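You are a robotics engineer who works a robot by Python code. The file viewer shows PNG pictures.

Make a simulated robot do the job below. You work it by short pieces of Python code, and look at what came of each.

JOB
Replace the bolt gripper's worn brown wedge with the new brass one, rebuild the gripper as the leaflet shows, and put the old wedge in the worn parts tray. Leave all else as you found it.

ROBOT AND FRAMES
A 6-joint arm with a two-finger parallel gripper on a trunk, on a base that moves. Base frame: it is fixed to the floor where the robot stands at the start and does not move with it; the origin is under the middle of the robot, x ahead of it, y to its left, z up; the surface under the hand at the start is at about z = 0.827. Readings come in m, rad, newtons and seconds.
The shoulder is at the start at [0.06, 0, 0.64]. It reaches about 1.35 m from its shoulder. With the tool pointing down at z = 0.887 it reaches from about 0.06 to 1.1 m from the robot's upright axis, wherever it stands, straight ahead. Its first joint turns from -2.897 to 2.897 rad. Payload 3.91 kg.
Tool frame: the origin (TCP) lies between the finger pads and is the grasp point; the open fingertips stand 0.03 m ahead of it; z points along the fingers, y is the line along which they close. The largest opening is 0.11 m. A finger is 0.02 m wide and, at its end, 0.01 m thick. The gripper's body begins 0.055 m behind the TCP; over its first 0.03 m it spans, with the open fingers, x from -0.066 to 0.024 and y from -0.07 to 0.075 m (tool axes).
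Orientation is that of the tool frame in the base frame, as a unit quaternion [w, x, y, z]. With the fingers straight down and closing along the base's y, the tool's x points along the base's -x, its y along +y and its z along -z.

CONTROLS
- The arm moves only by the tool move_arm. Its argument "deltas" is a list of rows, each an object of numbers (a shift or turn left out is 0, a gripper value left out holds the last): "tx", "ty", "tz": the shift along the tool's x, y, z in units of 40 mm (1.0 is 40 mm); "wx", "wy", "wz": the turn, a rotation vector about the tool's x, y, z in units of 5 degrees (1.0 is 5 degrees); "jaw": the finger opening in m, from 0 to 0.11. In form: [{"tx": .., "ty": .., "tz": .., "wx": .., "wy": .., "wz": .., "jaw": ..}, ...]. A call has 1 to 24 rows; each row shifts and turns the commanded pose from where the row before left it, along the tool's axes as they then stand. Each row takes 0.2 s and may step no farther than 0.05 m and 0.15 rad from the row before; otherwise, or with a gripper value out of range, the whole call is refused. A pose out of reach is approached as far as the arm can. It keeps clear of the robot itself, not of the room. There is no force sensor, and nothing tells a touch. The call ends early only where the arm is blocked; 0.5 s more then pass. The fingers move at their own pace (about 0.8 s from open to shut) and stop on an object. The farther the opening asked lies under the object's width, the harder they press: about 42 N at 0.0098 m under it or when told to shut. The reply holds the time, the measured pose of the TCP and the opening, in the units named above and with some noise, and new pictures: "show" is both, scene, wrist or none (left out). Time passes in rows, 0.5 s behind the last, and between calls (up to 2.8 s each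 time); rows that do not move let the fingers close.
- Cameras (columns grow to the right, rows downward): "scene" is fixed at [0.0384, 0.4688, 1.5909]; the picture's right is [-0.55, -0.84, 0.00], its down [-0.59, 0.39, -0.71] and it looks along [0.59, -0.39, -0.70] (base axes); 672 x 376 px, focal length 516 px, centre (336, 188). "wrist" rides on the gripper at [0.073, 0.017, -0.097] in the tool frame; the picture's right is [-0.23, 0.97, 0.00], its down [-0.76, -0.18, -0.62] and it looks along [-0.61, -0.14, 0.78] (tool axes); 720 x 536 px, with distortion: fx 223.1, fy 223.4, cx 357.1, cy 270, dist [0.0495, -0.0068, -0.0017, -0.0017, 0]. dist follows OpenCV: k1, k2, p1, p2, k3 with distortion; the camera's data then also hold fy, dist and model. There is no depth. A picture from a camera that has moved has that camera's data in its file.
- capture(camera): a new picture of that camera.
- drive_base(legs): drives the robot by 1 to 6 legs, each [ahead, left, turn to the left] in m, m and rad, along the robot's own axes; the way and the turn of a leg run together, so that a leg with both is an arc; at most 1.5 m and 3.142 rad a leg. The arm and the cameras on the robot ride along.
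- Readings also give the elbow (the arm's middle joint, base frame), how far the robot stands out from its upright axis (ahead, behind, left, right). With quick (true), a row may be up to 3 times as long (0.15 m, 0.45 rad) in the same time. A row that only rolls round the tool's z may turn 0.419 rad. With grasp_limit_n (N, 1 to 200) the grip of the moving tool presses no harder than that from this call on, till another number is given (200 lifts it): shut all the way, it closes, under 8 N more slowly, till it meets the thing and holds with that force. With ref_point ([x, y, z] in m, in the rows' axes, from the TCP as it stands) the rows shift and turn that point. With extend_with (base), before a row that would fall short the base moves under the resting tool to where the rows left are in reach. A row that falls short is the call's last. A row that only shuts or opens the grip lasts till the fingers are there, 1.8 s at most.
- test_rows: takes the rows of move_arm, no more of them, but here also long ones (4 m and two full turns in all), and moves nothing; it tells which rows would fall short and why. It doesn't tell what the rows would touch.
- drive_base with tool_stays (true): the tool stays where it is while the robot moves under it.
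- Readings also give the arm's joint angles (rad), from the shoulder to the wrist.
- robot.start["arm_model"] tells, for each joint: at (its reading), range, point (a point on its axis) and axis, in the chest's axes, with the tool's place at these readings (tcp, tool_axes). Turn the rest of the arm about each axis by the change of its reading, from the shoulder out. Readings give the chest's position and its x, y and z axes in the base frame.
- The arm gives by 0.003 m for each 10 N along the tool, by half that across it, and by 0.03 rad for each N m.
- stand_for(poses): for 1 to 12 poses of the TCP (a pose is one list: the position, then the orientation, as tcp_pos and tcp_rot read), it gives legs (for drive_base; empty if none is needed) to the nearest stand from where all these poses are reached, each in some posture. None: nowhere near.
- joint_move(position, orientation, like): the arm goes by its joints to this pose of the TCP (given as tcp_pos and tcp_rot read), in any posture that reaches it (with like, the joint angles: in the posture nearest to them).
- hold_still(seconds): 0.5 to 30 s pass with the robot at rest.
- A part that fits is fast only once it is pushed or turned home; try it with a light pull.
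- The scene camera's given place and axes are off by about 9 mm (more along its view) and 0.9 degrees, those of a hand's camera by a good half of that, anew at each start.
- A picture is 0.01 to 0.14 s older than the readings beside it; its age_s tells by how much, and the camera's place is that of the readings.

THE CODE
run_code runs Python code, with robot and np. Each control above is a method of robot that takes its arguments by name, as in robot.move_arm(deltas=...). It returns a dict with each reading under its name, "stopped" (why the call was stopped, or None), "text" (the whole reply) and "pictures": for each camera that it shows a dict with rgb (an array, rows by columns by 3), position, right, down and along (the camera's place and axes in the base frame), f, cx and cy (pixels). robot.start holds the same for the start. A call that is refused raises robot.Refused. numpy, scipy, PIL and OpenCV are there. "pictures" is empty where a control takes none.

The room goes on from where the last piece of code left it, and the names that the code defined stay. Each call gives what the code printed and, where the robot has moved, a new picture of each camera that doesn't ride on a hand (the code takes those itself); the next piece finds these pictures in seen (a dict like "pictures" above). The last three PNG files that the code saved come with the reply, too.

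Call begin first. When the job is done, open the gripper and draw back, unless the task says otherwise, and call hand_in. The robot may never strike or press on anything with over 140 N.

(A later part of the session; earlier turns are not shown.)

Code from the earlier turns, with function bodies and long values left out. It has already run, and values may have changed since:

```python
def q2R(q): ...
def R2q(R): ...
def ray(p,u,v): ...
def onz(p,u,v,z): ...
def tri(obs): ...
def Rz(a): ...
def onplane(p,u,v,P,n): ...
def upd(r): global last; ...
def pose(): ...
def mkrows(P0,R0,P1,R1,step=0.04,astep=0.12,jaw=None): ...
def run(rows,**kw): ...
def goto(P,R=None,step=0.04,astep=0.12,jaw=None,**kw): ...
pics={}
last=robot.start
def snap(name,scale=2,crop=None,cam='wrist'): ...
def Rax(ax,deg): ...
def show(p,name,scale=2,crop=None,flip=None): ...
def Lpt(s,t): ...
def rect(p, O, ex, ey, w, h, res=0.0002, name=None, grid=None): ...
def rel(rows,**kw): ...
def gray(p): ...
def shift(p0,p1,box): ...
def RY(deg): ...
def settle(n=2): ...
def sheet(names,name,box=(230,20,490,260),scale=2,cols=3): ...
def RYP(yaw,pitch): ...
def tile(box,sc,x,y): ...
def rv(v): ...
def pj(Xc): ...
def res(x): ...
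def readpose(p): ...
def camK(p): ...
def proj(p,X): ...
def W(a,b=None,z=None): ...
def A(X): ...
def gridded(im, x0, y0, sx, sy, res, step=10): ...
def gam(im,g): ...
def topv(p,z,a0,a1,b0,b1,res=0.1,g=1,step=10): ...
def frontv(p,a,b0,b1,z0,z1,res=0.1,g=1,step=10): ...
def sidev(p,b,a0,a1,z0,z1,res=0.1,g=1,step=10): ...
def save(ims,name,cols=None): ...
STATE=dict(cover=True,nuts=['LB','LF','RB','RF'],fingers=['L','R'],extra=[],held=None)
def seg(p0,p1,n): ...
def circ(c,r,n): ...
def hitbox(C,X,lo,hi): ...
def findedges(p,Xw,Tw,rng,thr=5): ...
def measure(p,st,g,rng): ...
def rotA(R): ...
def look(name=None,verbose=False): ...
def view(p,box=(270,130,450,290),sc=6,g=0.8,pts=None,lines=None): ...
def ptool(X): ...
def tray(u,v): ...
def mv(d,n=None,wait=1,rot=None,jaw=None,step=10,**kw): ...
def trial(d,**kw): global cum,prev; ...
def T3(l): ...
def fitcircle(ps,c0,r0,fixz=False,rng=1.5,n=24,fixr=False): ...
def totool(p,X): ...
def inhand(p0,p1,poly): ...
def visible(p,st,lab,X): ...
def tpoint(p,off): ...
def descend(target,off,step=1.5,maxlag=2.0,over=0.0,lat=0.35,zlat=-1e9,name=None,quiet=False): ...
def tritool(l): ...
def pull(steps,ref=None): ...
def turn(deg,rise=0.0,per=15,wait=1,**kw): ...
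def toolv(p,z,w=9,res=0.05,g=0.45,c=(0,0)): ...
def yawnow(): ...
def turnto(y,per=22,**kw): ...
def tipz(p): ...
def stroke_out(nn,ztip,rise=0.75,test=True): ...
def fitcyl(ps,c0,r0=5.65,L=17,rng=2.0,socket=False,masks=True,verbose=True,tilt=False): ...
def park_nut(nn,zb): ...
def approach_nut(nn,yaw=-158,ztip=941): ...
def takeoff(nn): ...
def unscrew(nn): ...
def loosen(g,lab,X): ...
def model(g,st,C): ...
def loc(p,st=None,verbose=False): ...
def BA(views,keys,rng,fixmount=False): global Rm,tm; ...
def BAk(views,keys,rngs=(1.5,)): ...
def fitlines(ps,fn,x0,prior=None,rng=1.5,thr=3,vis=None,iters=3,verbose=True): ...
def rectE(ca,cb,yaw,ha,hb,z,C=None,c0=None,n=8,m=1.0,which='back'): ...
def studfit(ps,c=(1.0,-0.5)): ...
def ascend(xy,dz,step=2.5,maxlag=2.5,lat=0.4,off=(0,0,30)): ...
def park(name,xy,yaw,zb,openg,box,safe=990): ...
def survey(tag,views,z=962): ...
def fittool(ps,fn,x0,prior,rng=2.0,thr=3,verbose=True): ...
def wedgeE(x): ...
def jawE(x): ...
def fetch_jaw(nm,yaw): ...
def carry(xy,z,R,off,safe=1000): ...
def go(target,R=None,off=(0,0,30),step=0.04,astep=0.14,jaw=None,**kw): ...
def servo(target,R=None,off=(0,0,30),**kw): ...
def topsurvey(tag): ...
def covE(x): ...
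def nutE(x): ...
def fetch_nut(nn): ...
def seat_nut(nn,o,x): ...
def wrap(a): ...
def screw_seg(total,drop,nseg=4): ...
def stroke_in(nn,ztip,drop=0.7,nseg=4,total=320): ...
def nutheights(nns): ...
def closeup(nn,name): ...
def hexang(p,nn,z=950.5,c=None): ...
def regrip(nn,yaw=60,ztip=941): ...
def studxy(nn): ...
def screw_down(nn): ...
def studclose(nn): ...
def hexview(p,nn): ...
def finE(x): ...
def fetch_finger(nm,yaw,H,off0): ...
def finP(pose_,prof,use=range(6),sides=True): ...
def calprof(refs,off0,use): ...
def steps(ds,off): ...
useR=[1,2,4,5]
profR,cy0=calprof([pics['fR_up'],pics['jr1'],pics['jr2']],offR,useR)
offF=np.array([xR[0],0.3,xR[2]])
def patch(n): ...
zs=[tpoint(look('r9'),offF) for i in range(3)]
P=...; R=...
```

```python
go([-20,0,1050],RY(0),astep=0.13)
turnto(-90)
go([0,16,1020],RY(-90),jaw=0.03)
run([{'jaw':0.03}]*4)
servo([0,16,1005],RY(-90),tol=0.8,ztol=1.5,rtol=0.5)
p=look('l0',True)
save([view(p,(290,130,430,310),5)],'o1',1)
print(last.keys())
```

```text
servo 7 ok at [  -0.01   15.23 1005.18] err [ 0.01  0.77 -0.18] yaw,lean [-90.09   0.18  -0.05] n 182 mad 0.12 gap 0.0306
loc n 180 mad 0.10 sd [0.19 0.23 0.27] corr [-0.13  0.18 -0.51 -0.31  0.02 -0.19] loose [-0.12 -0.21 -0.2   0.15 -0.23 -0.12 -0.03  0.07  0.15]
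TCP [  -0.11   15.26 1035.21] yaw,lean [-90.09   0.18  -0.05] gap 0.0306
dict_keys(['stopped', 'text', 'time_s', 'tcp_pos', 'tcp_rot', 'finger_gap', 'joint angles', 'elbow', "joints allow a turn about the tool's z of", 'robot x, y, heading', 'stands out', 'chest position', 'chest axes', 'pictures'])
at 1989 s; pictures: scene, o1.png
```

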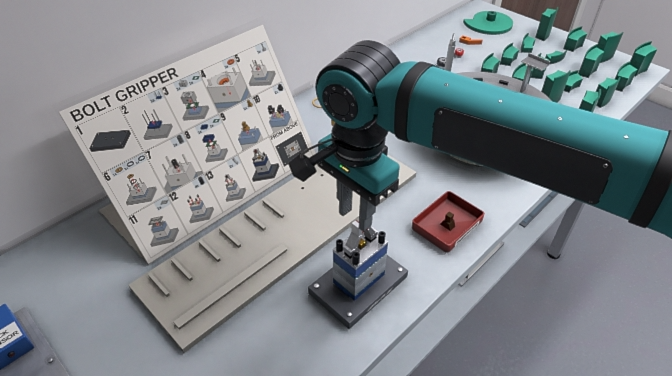

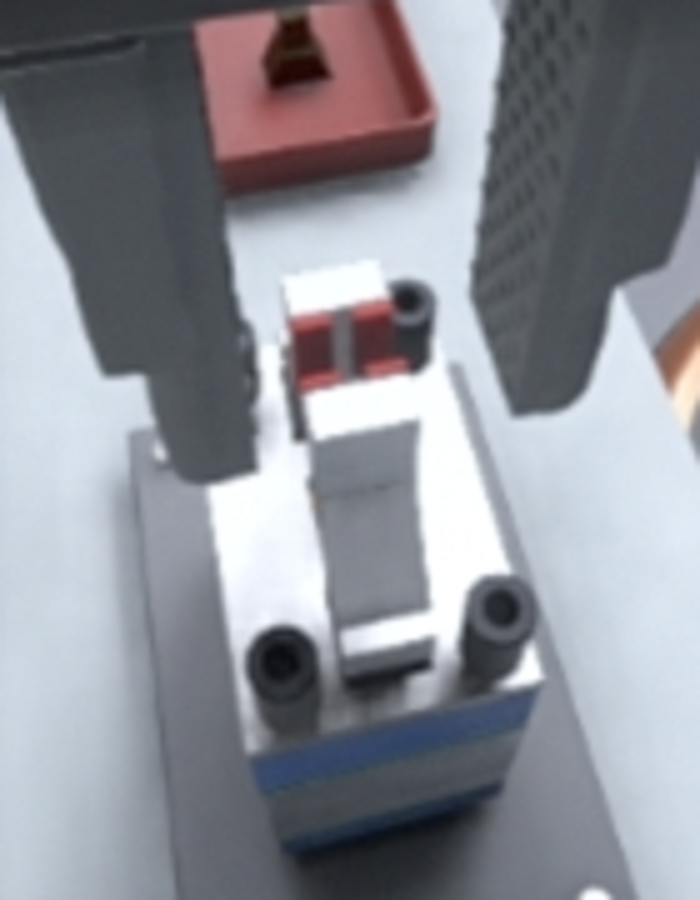

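```python
mv([0,0.5,-22],step=10,wait=2)
servo([0,16,980],RY(-90),tol=0.8,ztol=3,rtol=0.5)
mv([0,0,-16],step=8,wait=2)
servo([0,16,962],RY(-90),tol=0.35,ztol=1.0,rtol=0.3)
p=look('l1',True)
x0=np.r_[totool(p,W(0,23.1,937.9)),0]
print(x0)
xl=fittool([p],lambda x:finP(x,profR,useR),x0,[2,2,1,2])
save([view(p,(290,130,430,310),5)],'o1',1)
print(last['text'])
```

```text
servo 1 ok at [ -0.46  15.93 980.91] err [ 0.46  0.07 -0.91] yaw,lean [-90.09   0.19  -0.15] n 169 mad 0.11 gap 0.0306
servo 5 ok at [ -0.03  16.15 962.31] err [ 0.03 -0.15 -0.31] yaw,lean [-90.12   0.16  -0.08] n 172 mad 0.13 gap 0.0306
loc n 171 mad 0.13 sd [0.14 0.2  0.24] corr [-0.26  0.81 -0.62  0.14 -0.03 -0.32] loose [ 0.09 -0.21 -0.14  0.08 -0.22 -0.07 -0.1   0.18  0.12]
TCP [ -0.11  16.19 992.31] yaw,lean [-90.12   0.16  -0.08] gap 0.0306
[-14.6342  -2.1812 991.3919   0.    ]
[-14.63  -2.18 991.39   0.  ] n 0 mad 0.00
time_s: 1995.4
tcp_pos: [0.4559, 0.1663, 0.9923]
tcp_rot: [0.002, 0.633, 0.774, 0.001]
finger_gap: 0.0306
joint angles: [-0.398, -0.283, 0.0, 1.981, -0.003, 1.44, 1.77]
elbow: [-0.051, -0.0451, 1.2228]
joints allow a turn about the tool's z of: [1.222, -4.712]
robot x, y, heading: [0.0018, 0.0018, -0.002]
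stands out: [0.566, 0.305, 0.305, 0.305]
chest position: [0.0615, 0.0004, 0.6397]
chest axes: [[1.0, 0.0, -0.0016], [0.0, 1.0, -0.0003], [0.0016, 0.0003, 1.0]]
at 1995 s; pictures: scene, o1.png
```

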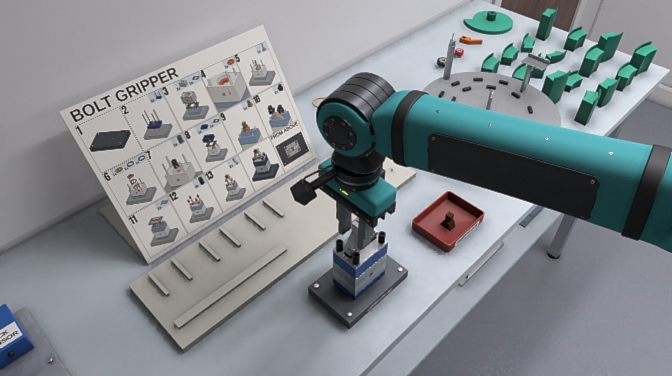

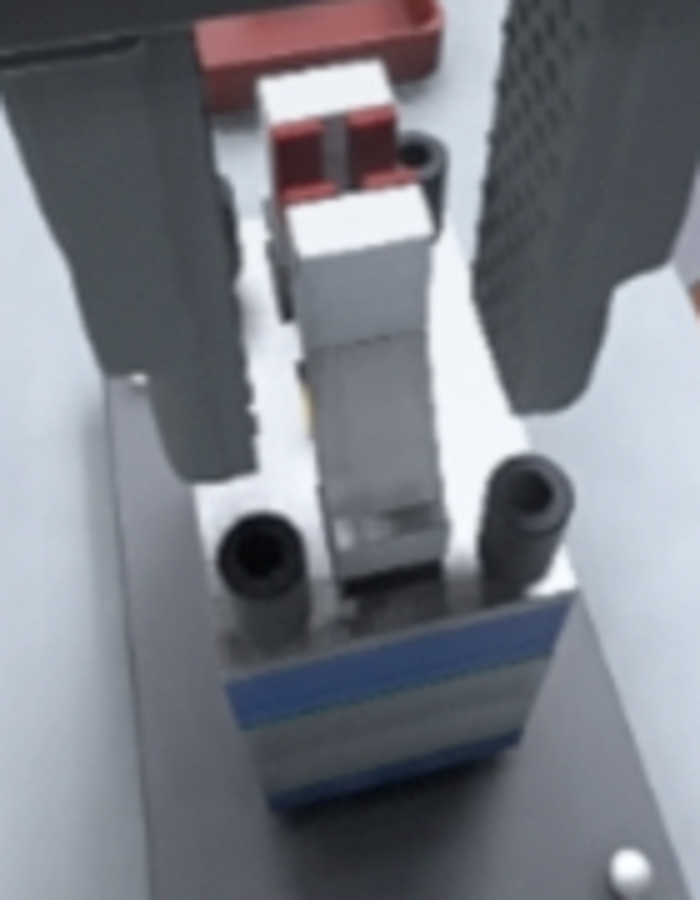

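```python
x0=np.r_[totool(p,[0,23.1,937.9]),0]
print(x0)
xl=fittool([p],lambda x:finP(x,profR,useR),x0,[2,2,1,2])
print(tpoint(p,xl[:3]))
```

```text
[ 6.9818 -0.0557 54.401   0.    ]
[ 9.14  1.25 51.7  -0.22] n 49 mad 0.16
[  1.3042  25.2619 940.5987]
at 1995 s; pictures: none, as the robot has not moved
```

```python
tip=np.array([0,0,30.])
z0=np.mean([tpoint(look(),tip) for i in range(3)],0);print('open',z0.round(2))
run([{'jaw':0.02}]*2+[{'jaw':0.0}]+[{'tx':0}]*6,grasp_limit_n=25)
p=look('l2');print('shut',tpoint(p,tip).round(2),p['gap'],rotA(p['T'][1]).round(2))
p=steps([0.6,0.6,0.5,0],tip)
save([view(pics['l2'],(290,130,430,310),5),view(p,(290,130,430,310),5)],'o1',2)
```

```text
open [ -0.03  16.15 962.31]
shut [ -0.36  16.01 962.23] 0.0155 [-90.13  -0.07  -0.24]
+0.6: 962.22 (-0.4,16.0) lean -0.2 | +1.2: 962.24 (-0.4,16.0) lean -0.2 | +1.7: 962.37 (0.1,15.3) lean -0.1 | +1.7: 962.37 (0.1,15.3) lean -0.1
at 2001 s; pictures: scene, o1.png
```

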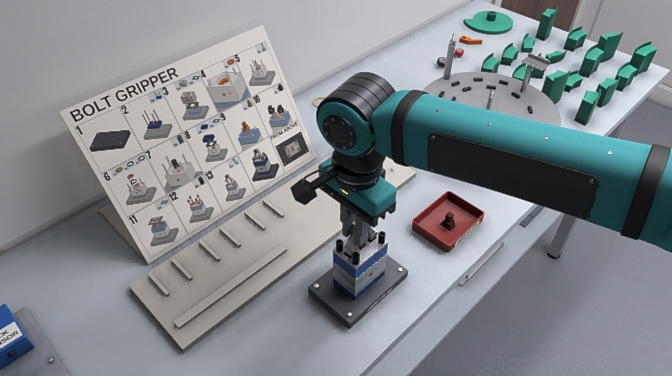

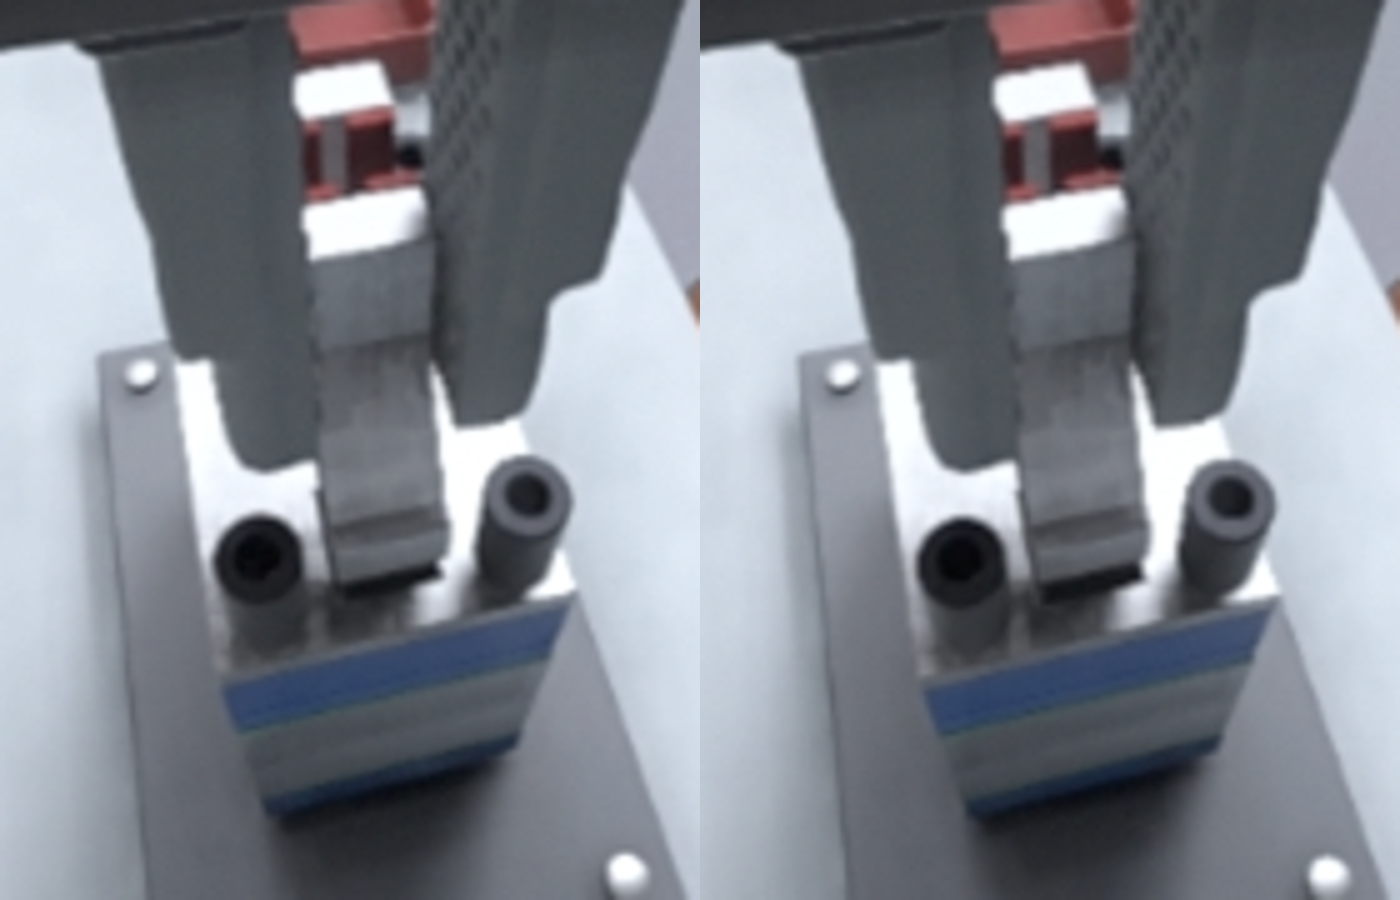

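```python
run([{'jaw':0.02}]*2+[{'jaw':0.03}]*3)
z1=np.mean([tpoint(look('l3'),tip) for i in range(3)],0);print('free',z1.round(2),pics['l3']['gap'])
assert pics['l3']['gap']>0.027
mv([0,0,70],step=15,wait=1)
run([{'jaw':0.11}]*4,grasp_limit_n=200)
for n in ['c14','c13','c12']:
    P,R=pics[n]['T'];go(A(P),R,off=(0,0,0),astep=0.13);settle();look('z'+n,True)
save([frontv(pics['c12'],-8,-45,45,920,1000,0.1),frontv(pics['zc12'],-8,-45,45,920,1000,0.1)],'o1',2)
save([view(pics[n],(270,90,450,290),4) for n in ['c14','zc14']],'o2',2)
save([view(pics[n],(270,90,450,290),4) for n in ['c13','zc13']],'o3',2)
```

```text
free [ -0.27  15.45 961.99] 0.0302
loc n 170 mad 0.10 sd [0.2  0.25 0.24] corr [ 0.47  0.37  0.09 -0.22  0.64  0.13] loose [-0.02 -0.21 -0.14  0.05 -0.18 -0.2  -0.07 -0.    0.  ]
TCP [  -8.74   27.3  1061.75] yaw,lean [-85.11   2.22 -28.81] gap 0.1094
loc n 134 mad 0.15 sd [0.28 0.26 0.32] corr [-0.82 -0.39  0.17  0.11  0.03  0.29] loose [ 0.09 -0.21 -0.14  0.12 -0.3  -0.09 -0.18  0.07  0.11]
TCP [ -28.89   26.71 1060.02] yaw,lean [-45.63  22.93 -23.61] gap 0.1094
loc n 147 mad 0.09 sd [0.28 0.21 0.2 ] corr [ 0.02 -0.54 -0.21  0.27  0.33 -0.16] loose [ 0.09 -0.29 -0.09 -0.03 -0.26 -0.35  0.13  0.1   0.07]
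TCP [ -59.13    2.26 1048.96] yaw,lean [-0.32 40.6  -0.18] gap 0.1094
at 2013 s; pictures: scene, o1.png, o2.png, o3.png
```

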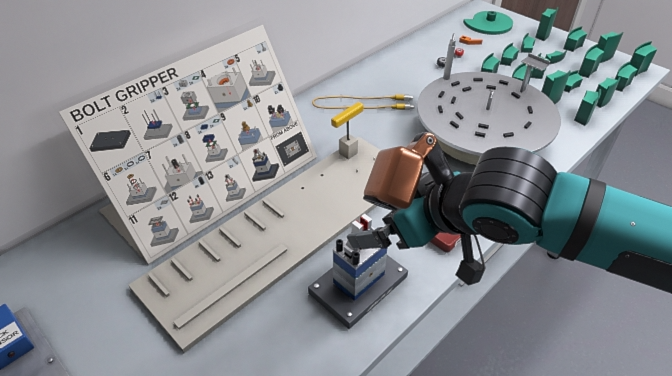

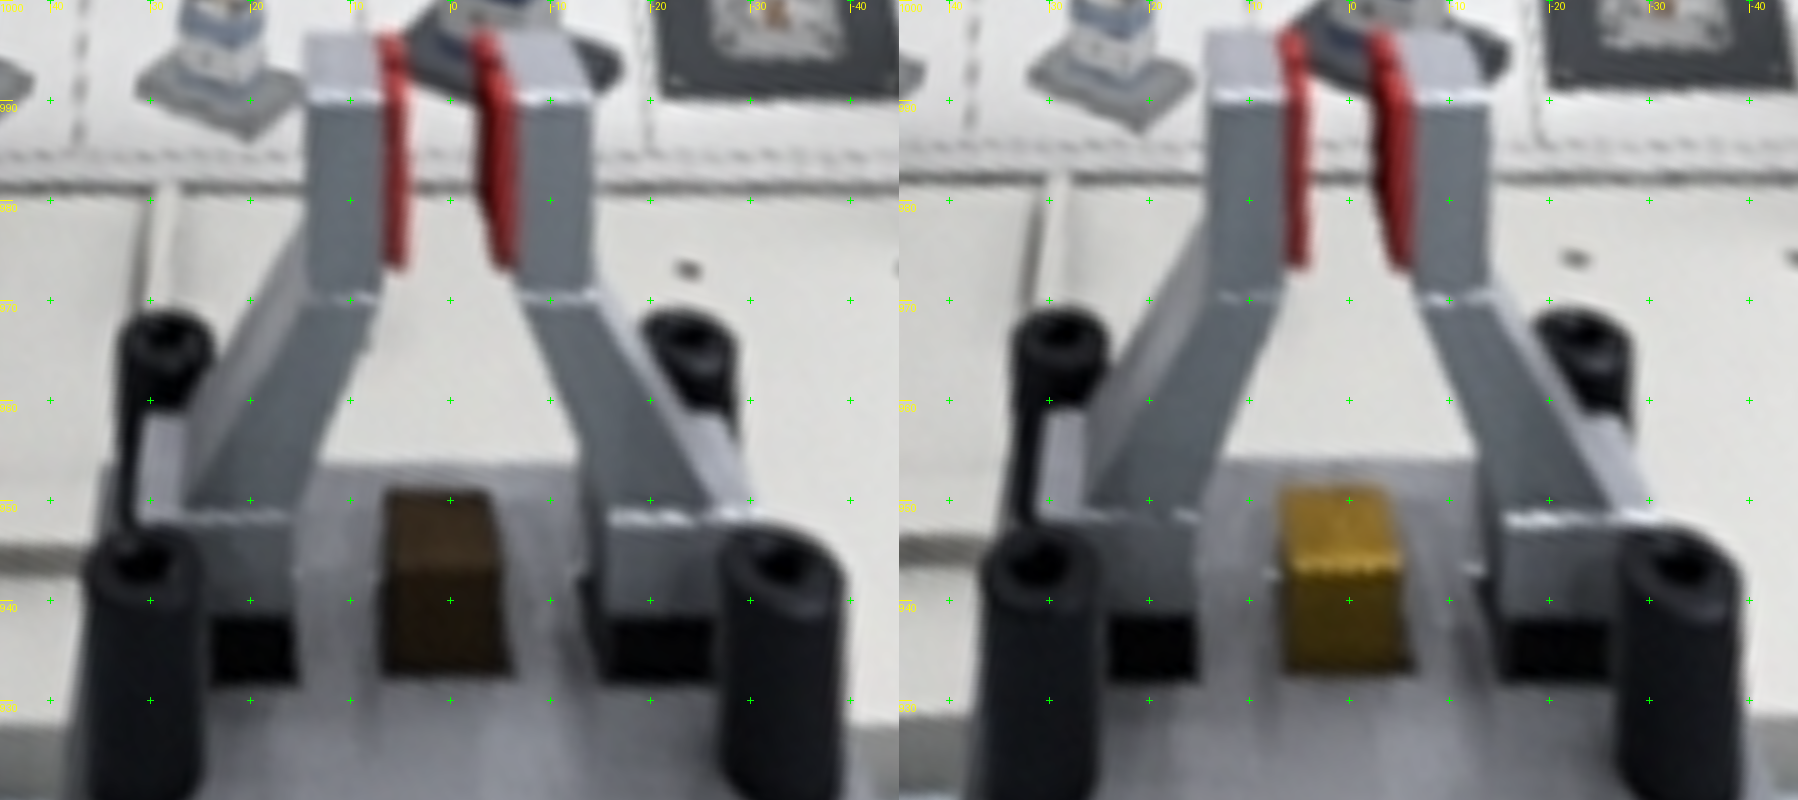

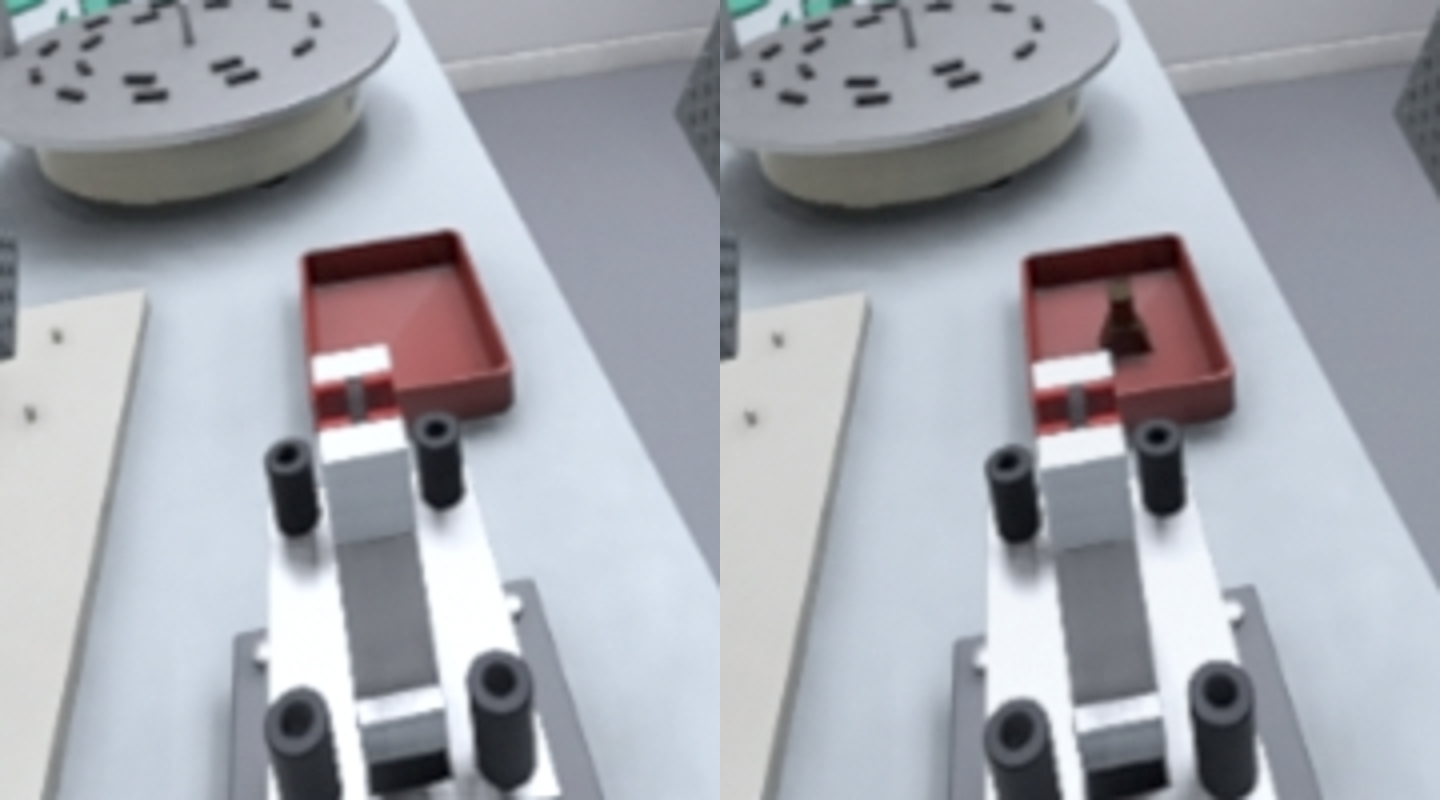

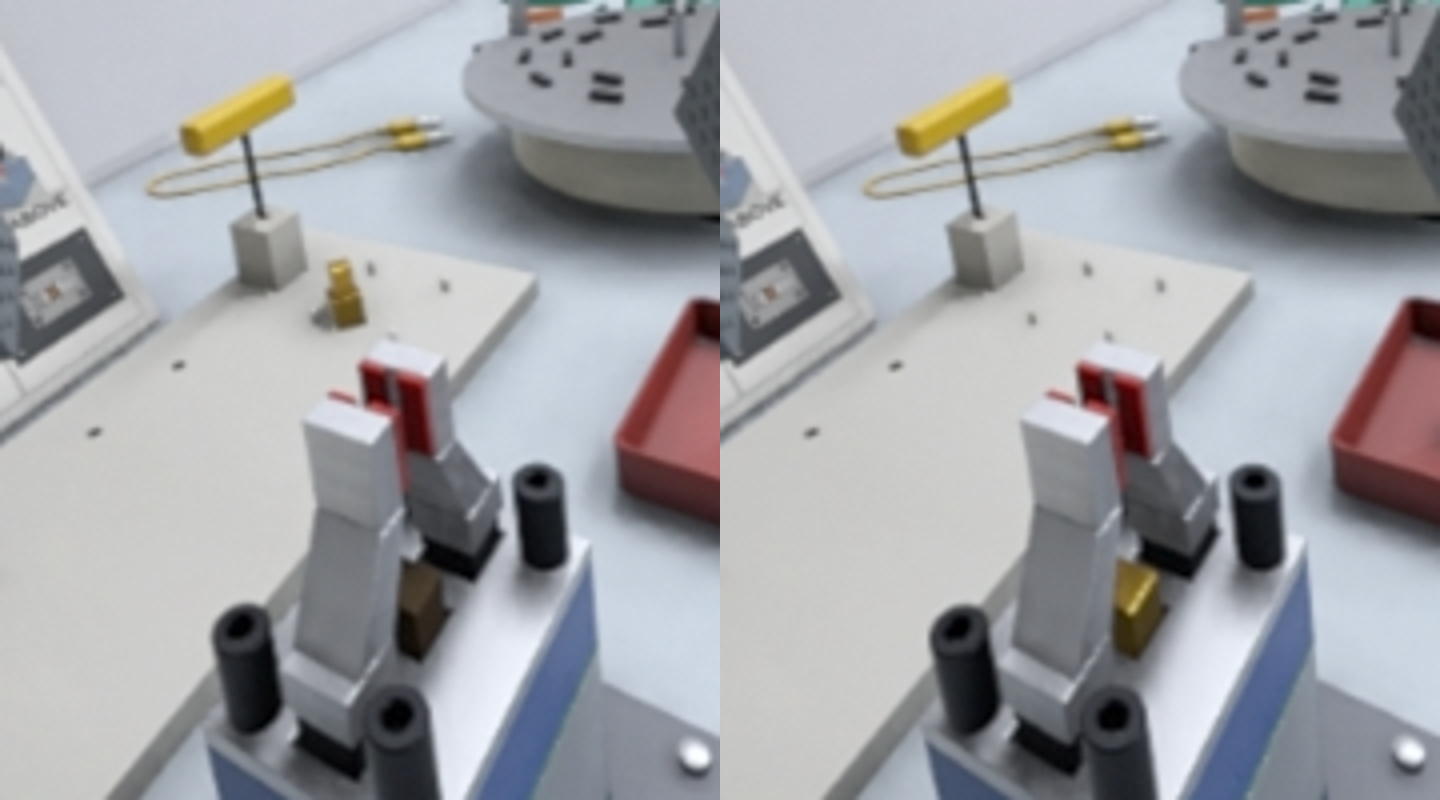

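```python
go([-20,0,1050],RY(0),astep=0.13)
turnto(-90)
go([0,16,1030],RY(-90),jaw=0.03)
for k in range(3):
    mv([0,0,-10],step=8,wait=2)
    z0=tpoint(look(),tip);print('start',z0.round(2))
    p=steps([0.6,0.6,0.5,0.5,0.5,0.5,0.5,0.5,-0.6,-0.6,-0.6,-0.6,-0.6],tip)
    mv([0,0,8.8],step=8,wait=2)
```

```text
start [  -0.03   15.48 1018.73]
+0.6: 1019.98 (-0.2,15.5) lean 0.2 | +1.2: 1019.99 (-0.2,15.5) lean 0.2 | +1.7: 1020.81 (-0.6,15.4) lean 0.2 | +2.2: 1020.78 (-0.6,15.4) lean 0.2 | +2.7: 1021.91 (-0.2,16.4) lean 0.2 | +3.2: 1021.98 (-0.3,16.4) lean 0.2 | +3.7: 1021.97 (-0.3,16.4) lean 0.2 | +4.2: 1022.99 (0.0,15.8) lean 0.2 | +3.6: 1022.65 (-0.4,15.9) lean 0.2 | +3.0: 1021.52 (-0.6,16.2) lean 0.2 | +2.4: 1021.40 (-0.2,16.7) lean 0.2 | +1.8: 1019.56 (-0.9,16.1) lean 0.2 | +1.2: 1019.54 (-0.8,16.1) lean 0.2
start [  -1.03   15.9  1018.71]
+0.6: 1018.73 (0.1,15.8) lean 0.2 | +1.2: 1018.71 (0.1,15.8) lean 0.2 | +1.7: 1020.05 (-0.4,16.2) lean 0.1 | +2.2: 1020.06 (-0.4,16.2) lean 0.1 | +2.7: 1020.69 (0.1,15.5) lean 0.2 | +3.2: 1021.78 (-0.3,15.3) lean 0.2 | +3.7: 1022.55 (0.1,16.3) lean 0.1 | +4.2: 1022.46 (0.1,16.3) lean 0.1 | +3.6: 1022.51 (0.1,16.3) lean 0.1 | +3.0: 1021.65 (-1.0,15.5) lean 0.2 | +2.4: 1020.47 (-0.7,16.2) lean 0.2 | +1.8: 1020.60 (0.6,15.7) lean 0.2 | +1.2: 1019.68 (0.4,15.8) lean 0.1
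start [  -0.11   15.   1018.2 ]
+0.6: 1020.37 (0.0,15.8) lean 0.2 | +1.2: 1021.15 (-0.4,15.8) lean 0.2 | +1.7: 1021.13 (-0.3,15.8) lean 0.2 | +2.2: 1021.08 (-0.4,15.8) lean 0.2 | +2.7: 1021.09 (-0.4,15.8) lean 0.2 | +3.2: 1021.12 (-0.4,15.8) lean 0.2 | +3.7: 1022.37 (-0.8,15.9) lean 0.2 | +4.2: 1023.21 (-1.0,16.0) lean 0.2 | +3.6: 1023.23 (-1.1,16.1) lean 0.2 | +3.0: 1022.01 (-0.4,15.8) lean 0.3 | +2.4: 1021.25 (-0.9,16.1) lean 0.3 | +1.8: 1020.11 (-0.3,16.1) lean 0.2 | +1.2: 1019.21 (-0.8,16.3) lean 0.2
at 2052 s; pictures: scene
```

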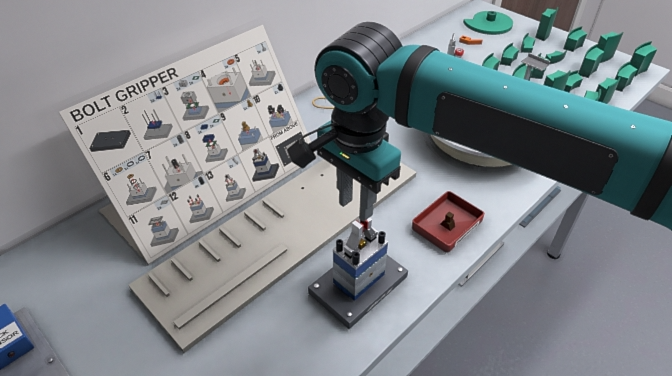

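```python
import linecache
ks=sorted([k for k in linecache.cache if k.startswith('code') and k[4:].isdigit()],key=lambda k:int(k[4:]))
print(len(ks),ks[:3],ks[-3:])
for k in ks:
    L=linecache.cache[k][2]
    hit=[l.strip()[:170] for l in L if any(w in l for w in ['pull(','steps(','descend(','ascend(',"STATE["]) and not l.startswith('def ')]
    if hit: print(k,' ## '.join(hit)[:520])
```

```text
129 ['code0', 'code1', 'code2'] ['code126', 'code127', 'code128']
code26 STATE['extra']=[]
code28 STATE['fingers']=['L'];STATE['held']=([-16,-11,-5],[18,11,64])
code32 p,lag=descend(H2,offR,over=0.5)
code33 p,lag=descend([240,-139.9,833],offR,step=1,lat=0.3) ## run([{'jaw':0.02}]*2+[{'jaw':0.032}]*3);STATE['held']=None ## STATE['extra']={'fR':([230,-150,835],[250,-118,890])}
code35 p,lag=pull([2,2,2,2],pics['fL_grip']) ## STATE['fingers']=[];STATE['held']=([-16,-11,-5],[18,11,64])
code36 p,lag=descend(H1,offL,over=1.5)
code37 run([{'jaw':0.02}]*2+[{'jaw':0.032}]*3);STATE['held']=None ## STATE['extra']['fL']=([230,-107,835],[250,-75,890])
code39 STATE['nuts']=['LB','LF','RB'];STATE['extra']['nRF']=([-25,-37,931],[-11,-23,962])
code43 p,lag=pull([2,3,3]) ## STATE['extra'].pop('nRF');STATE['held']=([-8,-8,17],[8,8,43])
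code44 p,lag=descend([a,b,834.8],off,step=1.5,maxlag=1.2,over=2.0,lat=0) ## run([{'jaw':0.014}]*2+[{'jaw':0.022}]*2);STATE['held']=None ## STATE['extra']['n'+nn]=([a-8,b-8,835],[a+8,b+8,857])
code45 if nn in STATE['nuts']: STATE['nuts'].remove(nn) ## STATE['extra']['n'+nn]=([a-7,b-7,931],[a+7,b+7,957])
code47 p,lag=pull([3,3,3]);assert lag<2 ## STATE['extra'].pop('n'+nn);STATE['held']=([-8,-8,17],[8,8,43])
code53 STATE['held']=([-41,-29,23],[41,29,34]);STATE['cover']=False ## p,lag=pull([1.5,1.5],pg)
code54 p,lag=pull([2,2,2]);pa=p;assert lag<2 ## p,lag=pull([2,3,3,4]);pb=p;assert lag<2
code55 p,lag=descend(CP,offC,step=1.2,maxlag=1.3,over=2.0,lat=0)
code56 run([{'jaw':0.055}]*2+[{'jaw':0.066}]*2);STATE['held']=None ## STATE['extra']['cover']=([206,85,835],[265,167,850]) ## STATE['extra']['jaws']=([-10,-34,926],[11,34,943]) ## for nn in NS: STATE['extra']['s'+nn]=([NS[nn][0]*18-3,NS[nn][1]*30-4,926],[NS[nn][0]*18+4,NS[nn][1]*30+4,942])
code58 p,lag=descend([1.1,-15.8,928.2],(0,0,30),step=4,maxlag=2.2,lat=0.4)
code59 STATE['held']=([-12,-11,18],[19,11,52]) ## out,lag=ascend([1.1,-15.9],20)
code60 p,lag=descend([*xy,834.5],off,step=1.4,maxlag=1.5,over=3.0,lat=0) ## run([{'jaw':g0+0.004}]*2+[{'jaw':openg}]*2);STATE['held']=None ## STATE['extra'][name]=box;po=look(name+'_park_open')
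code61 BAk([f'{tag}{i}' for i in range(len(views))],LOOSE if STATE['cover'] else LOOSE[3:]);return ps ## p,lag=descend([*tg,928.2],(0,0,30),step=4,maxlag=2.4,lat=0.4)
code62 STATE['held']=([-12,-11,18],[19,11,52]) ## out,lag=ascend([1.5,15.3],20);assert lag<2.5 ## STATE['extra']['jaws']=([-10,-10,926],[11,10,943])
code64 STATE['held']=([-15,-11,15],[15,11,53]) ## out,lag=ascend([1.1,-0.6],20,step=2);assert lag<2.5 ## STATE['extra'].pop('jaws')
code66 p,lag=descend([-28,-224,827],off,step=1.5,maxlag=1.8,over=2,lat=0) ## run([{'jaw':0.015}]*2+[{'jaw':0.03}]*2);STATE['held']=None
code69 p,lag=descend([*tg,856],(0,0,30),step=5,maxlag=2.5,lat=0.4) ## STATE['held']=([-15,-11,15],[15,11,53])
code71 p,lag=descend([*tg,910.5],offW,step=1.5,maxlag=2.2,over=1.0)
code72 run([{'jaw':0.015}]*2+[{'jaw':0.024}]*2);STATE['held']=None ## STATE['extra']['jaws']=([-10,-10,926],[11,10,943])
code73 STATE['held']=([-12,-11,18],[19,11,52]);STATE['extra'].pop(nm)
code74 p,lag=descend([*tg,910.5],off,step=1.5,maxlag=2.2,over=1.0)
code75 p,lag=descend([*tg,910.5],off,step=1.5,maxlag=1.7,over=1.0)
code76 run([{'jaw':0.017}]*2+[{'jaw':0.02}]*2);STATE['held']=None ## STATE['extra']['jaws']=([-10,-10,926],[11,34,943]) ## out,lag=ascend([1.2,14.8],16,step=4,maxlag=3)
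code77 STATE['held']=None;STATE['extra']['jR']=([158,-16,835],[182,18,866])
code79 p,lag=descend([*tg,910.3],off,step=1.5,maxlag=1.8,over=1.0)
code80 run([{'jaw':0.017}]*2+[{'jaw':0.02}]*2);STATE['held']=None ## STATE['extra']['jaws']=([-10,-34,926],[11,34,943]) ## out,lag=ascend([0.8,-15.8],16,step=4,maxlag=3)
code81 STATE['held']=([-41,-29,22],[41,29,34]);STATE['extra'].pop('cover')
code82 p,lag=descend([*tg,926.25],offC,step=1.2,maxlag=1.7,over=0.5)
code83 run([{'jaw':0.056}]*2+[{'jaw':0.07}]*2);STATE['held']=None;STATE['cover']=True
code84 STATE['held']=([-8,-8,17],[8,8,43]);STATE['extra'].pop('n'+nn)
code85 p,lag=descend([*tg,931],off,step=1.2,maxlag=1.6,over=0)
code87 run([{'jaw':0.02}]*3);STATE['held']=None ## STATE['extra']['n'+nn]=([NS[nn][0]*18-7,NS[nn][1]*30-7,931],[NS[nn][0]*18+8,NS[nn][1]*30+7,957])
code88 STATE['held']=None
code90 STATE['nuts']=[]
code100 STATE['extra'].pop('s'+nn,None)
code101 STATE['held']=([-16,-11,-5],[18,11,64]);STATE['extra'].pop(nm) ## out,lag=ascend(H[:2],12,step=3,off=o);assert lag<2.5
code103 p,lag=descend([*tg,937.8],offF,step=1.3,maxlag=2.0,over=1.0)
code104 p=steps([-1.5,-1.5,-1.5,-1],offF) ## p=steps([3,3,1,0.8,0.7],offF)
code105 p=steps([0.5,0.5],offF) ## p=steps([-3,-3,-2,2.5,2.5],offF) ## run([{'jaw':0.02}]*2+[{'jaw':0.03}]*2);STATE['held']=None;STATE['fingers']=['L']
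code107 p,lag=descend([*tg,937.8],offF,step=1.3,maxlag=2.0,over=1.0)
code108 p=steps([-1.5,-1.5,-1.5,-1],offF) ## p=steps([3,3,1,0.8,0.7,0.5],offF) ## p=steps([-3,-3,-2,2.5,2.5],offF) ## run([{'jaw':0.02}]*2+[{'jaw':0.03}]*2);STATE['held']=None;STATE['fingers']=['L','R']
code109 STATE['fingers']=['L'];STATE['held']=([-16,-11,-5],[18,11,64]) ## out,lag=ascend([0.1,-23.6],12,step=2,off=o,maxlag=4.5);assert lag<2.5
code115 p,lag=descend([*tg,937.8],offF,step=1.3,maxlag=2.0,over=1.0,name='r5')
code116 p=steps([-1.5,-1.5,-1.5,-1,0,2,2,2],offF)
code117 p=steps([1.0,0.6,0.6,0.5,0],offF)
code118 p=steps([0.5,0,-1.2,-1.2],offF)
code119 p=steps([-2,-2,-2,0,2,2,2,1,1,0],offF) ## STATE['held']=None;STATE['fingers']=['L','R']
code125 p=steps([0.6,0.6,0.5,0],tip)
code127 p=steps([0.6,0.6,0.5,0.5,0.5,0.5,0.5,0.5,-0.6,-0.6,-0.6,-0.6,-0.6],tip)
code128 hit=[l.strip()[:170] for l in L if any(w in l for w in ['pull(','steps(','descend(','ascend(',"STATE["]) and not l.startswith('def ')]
at 2052 s; pictures: none, as the robot has not moved
```

```python
def sliptest(tag,yaw,b,a=0.0):
    servo([a,b,1005],RY(yaw),tol=0.8,ztol=3,rtol=0.5)
    mv([0,0,-24],step=10,wait=2)
    servo([a,b,980],RY(yaw),tol=0.9,ztol=3,rtol=0.5)
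    mv([0,0,-19],step=8,wait=2)
    servo([a,b,960.5],RY(yaw),tol=0.5,ztol=1.2,rtol=0.35)
    po=look(tag+'_open')
    run([{'jaw':0.02}]*3,grasp_limit_n=2)
    run([{'jaw':0.0}]+[{'tx':0}]*10)
    pg=look(tag+'_grip');print('grip',tipz(pg).round(2),pg['gap'])
    assert pg['gap']<0.0172
    p=steps([2,2,2],tip);pics[tag+'_up']=p;print('gap',p['gap'])
    save([view(q,(300,140,420,300),5) for q in (po,pg,p)],'o1',3)
go([0,16,1008],RY(-90),step=0.012)
sliptest('sl',-90,15.5)
```

```text
servo 1 ok at [  -0.16   15.88 1005.14] err [ 0.16 -0.38 -0.14] yaw,lean [-90.26  -0.12  -0.16] n 179 mad 0.11 gap 0.0303
servo 0 ok at [ -0.04  15.09 982.62] err [ 0.04  0.41 -2.62] yaw,lean [-90.28  -0.15  -0.13] n 169 mad 0.11 gap 0.0303
servo 1 ok at [  0.3   15.44 960.66] err [-0.3   0.06 -0.16] yaw,lean [-89.75   0.09   0.16] n 166 mad 0.11 gap 0.0303
grip [ -0.25  15.76 960.39] 0.0157
+2.0: 960.91 (0.5,16.0) lean -0.1 | +4.0: 962.46 (0.3,16.0) lean -0.1 | +6.0: 964.19 (0.2,16.2) lean -0.1
gap 0.0157
at 2062 s; pictures: scene, o1.png
```

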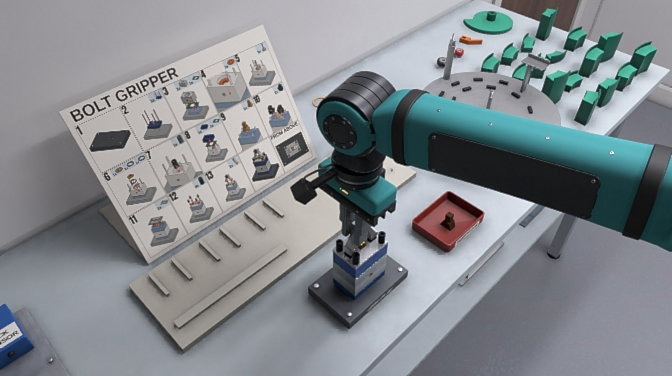

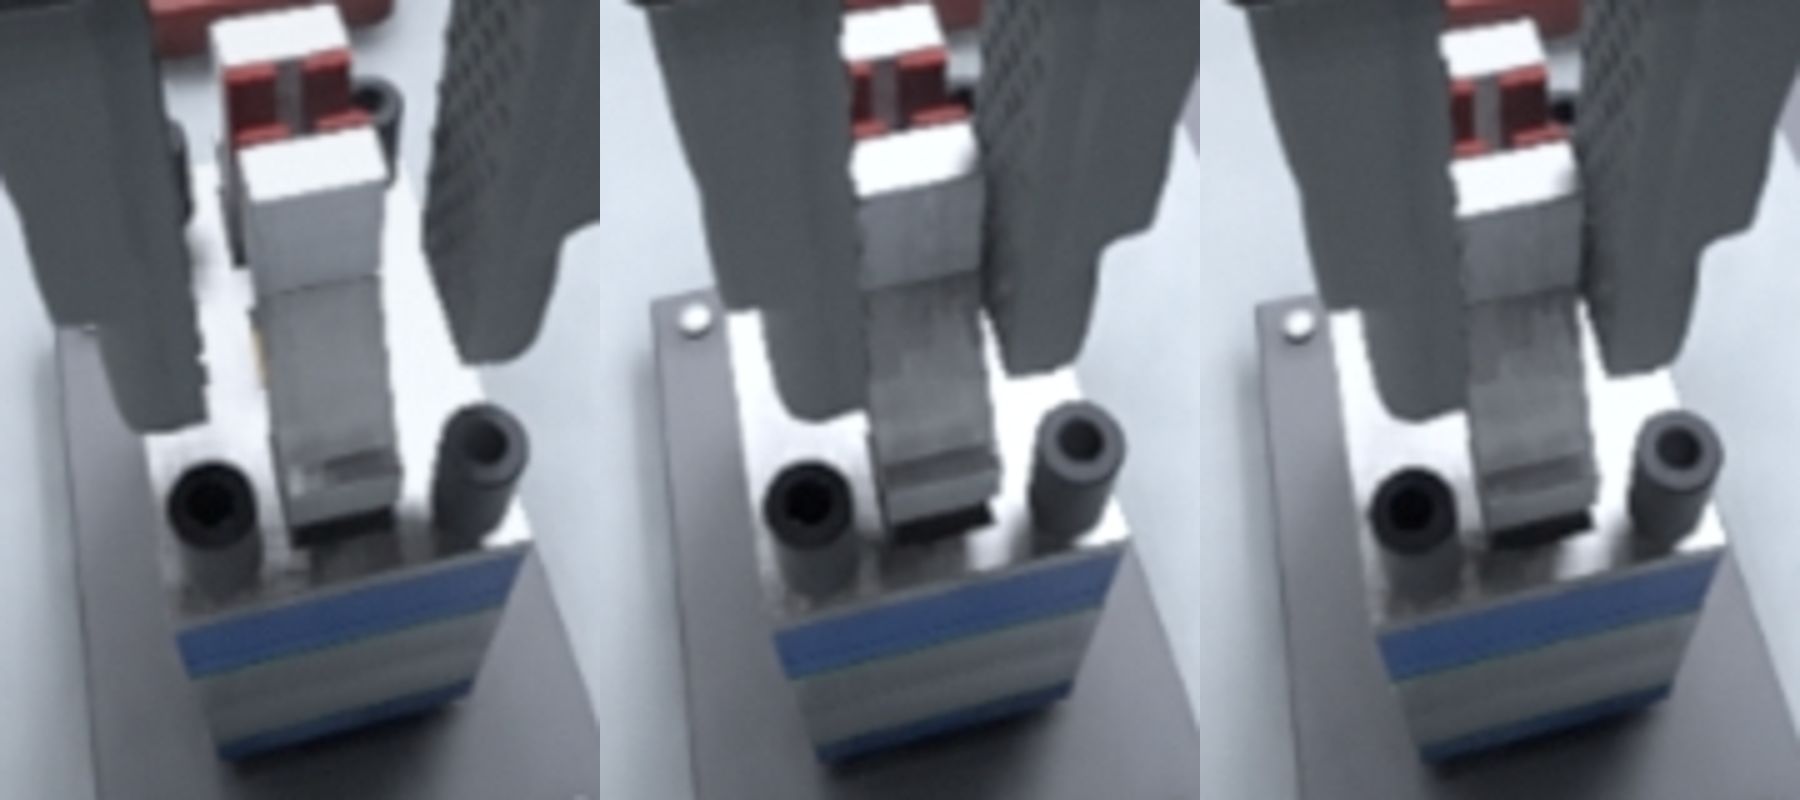

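```python
run([{'jaw':0.02}]*2+[{'jaw':0.03}]*3,grasp_limit_n=25)
p=look('sl_free');print('free',tipz(p).round(2),p['gap'])
assert p['gap']>0.027
mv([0,0,62],step=15,wait=1)
go([0,-15,1025],RY(0));turnto(90)
go([0,-15.5,1010],RY(90),step=0.012)
sliptest('sr',90,-15.5,a=-0.2)
```

```text
free [ -0.01  15.62 965.27] 0.0301
servo 1 ok at [  -0.25  -15.37 1004.71] err [ 0.05 -0.13  0.29] yaw,lean [89.89  0.12  0.11] n 171 mad 0.08 gap 0.0301
servo 0 ok at [ -0.07 -16.17 981.38] err [-0.13  0.67 -1.38] yaw,lean [89.9   0.1   0.07] n 160 mad 0.10 gap 0.0301
servo 1 ok at [  0.13 -15.42 960.74] err [-0.33 -0.08 -0.24] yaw,lean [89.86  0.1   0.09] n 167 mad 0.09 gap 0.0301
grip [ -0.02 -15.31 960.71] 0.016
+2.0: 961.30 (0.2,-16.2) lean 0.1 | +4.0: 963.16 (-0.1,-16.2) lean 0.1 | +6.0: 965.47 (-0.4,-16.3) lean 0.1
gap 0.016
at 2080 s; pictures: scene, o1.png
```

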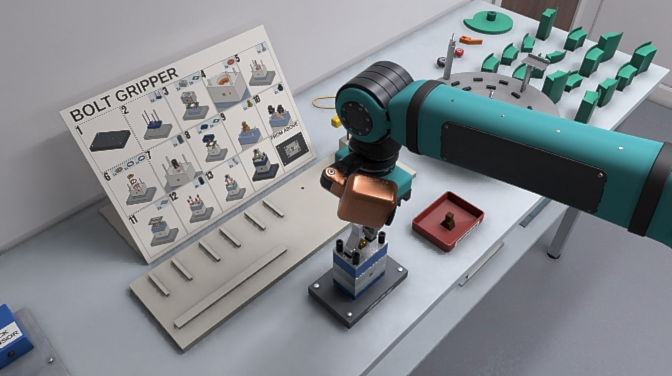

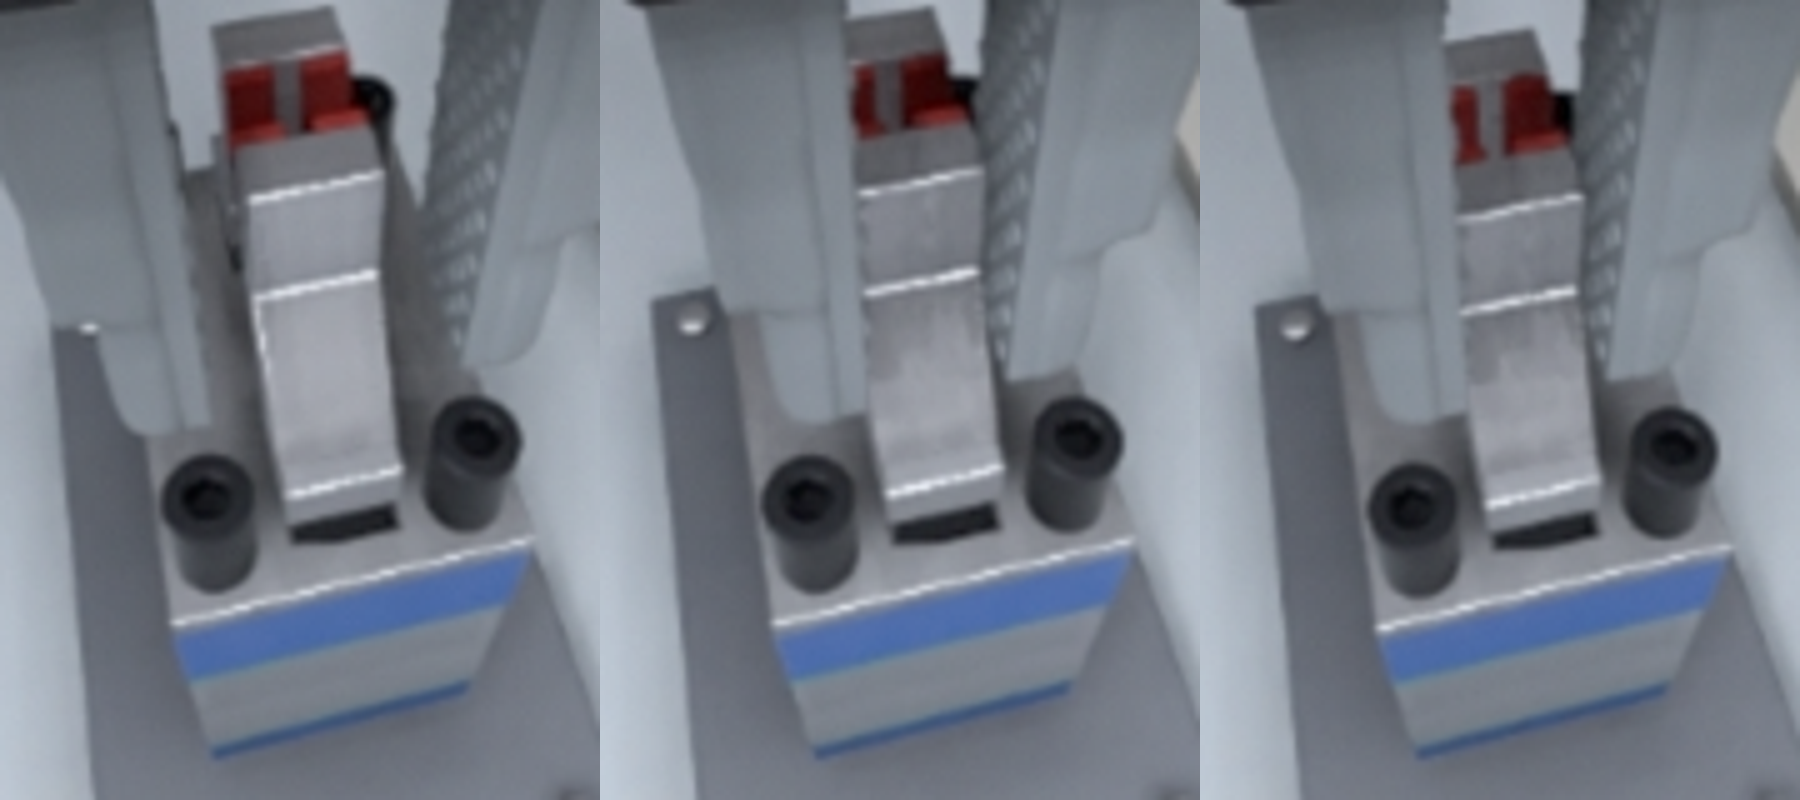

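```python
run([{'jaw':0.02}]*2+[{'jaw':0.03}]*3,grasp_limit_n=25)
p=look('sr_free');print('free',tipz(p).round(2),p['gap'])
assert p['gap']>0.027
mv([0,0,66],step=15,wait=1)
run([{'jaw':0.11}]*4,grasp_limit_n=200)
for n in ['c11','c12','c0']:
    P,R=pics[n]['T'];go(A(P),R,off=(0,0,0),astep=0.13);settle();look('y'+n,True)
save([frontv(pics['c12'],-8,-45,45,920,1000,0.1),frontv(pics['yc12'],-8,-45,45,920,1000,0.1)],'o1',2)
save([view(pics[n],(270,60,450,270),4) for n in ['c0','yc0']],'o2',2)
```

```text
free [ -0.58 -16.25 967.16] 0.0298
loc n 203 mad 0.11 sd [0.25 0.21 0.23] corr [ 0.38  0.   -0.21  0.2   0.49 -0.65] loose [ 0.08 -0.21 -0.13  0.04 -0.16 -0.22 -0.12  0.09  0.12]
TCP [ -33.58  -20.22 1056.06] yaw,lean [39.38 25.21 21.12] gap 0.1098
loc n 151 mad 0.11 sd [0.29 0.21 0.21] corr [-0.97  0.52 -0.13 -0.45 -0.69  0.13] loose [ 0.09 -0.29 -0.1  -0.07 -0.13 -0.37  0.23  0.1   0.12]
TCP [ -59.67    4.07 1048.83] yaw,lean [-0.11 40.58 -0.02] gap 0.1098
loc n 145 mad 0.09 sd [0.26 0.22 0.37] corr [ 0.17  0.01 -0.17 -0.37  0.14  0.17] loose [ 0.09 -0.23 -0.14  0.21 -0.03 -0.19 -0.14  0.1   0.18]
TCP [  -8.48    4.19 1059.31] yaw,lean [ 0.04 -0.12  0.07] gap 0.1098
at 2094 s; pictures: scene, o1.png, o2.png
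```

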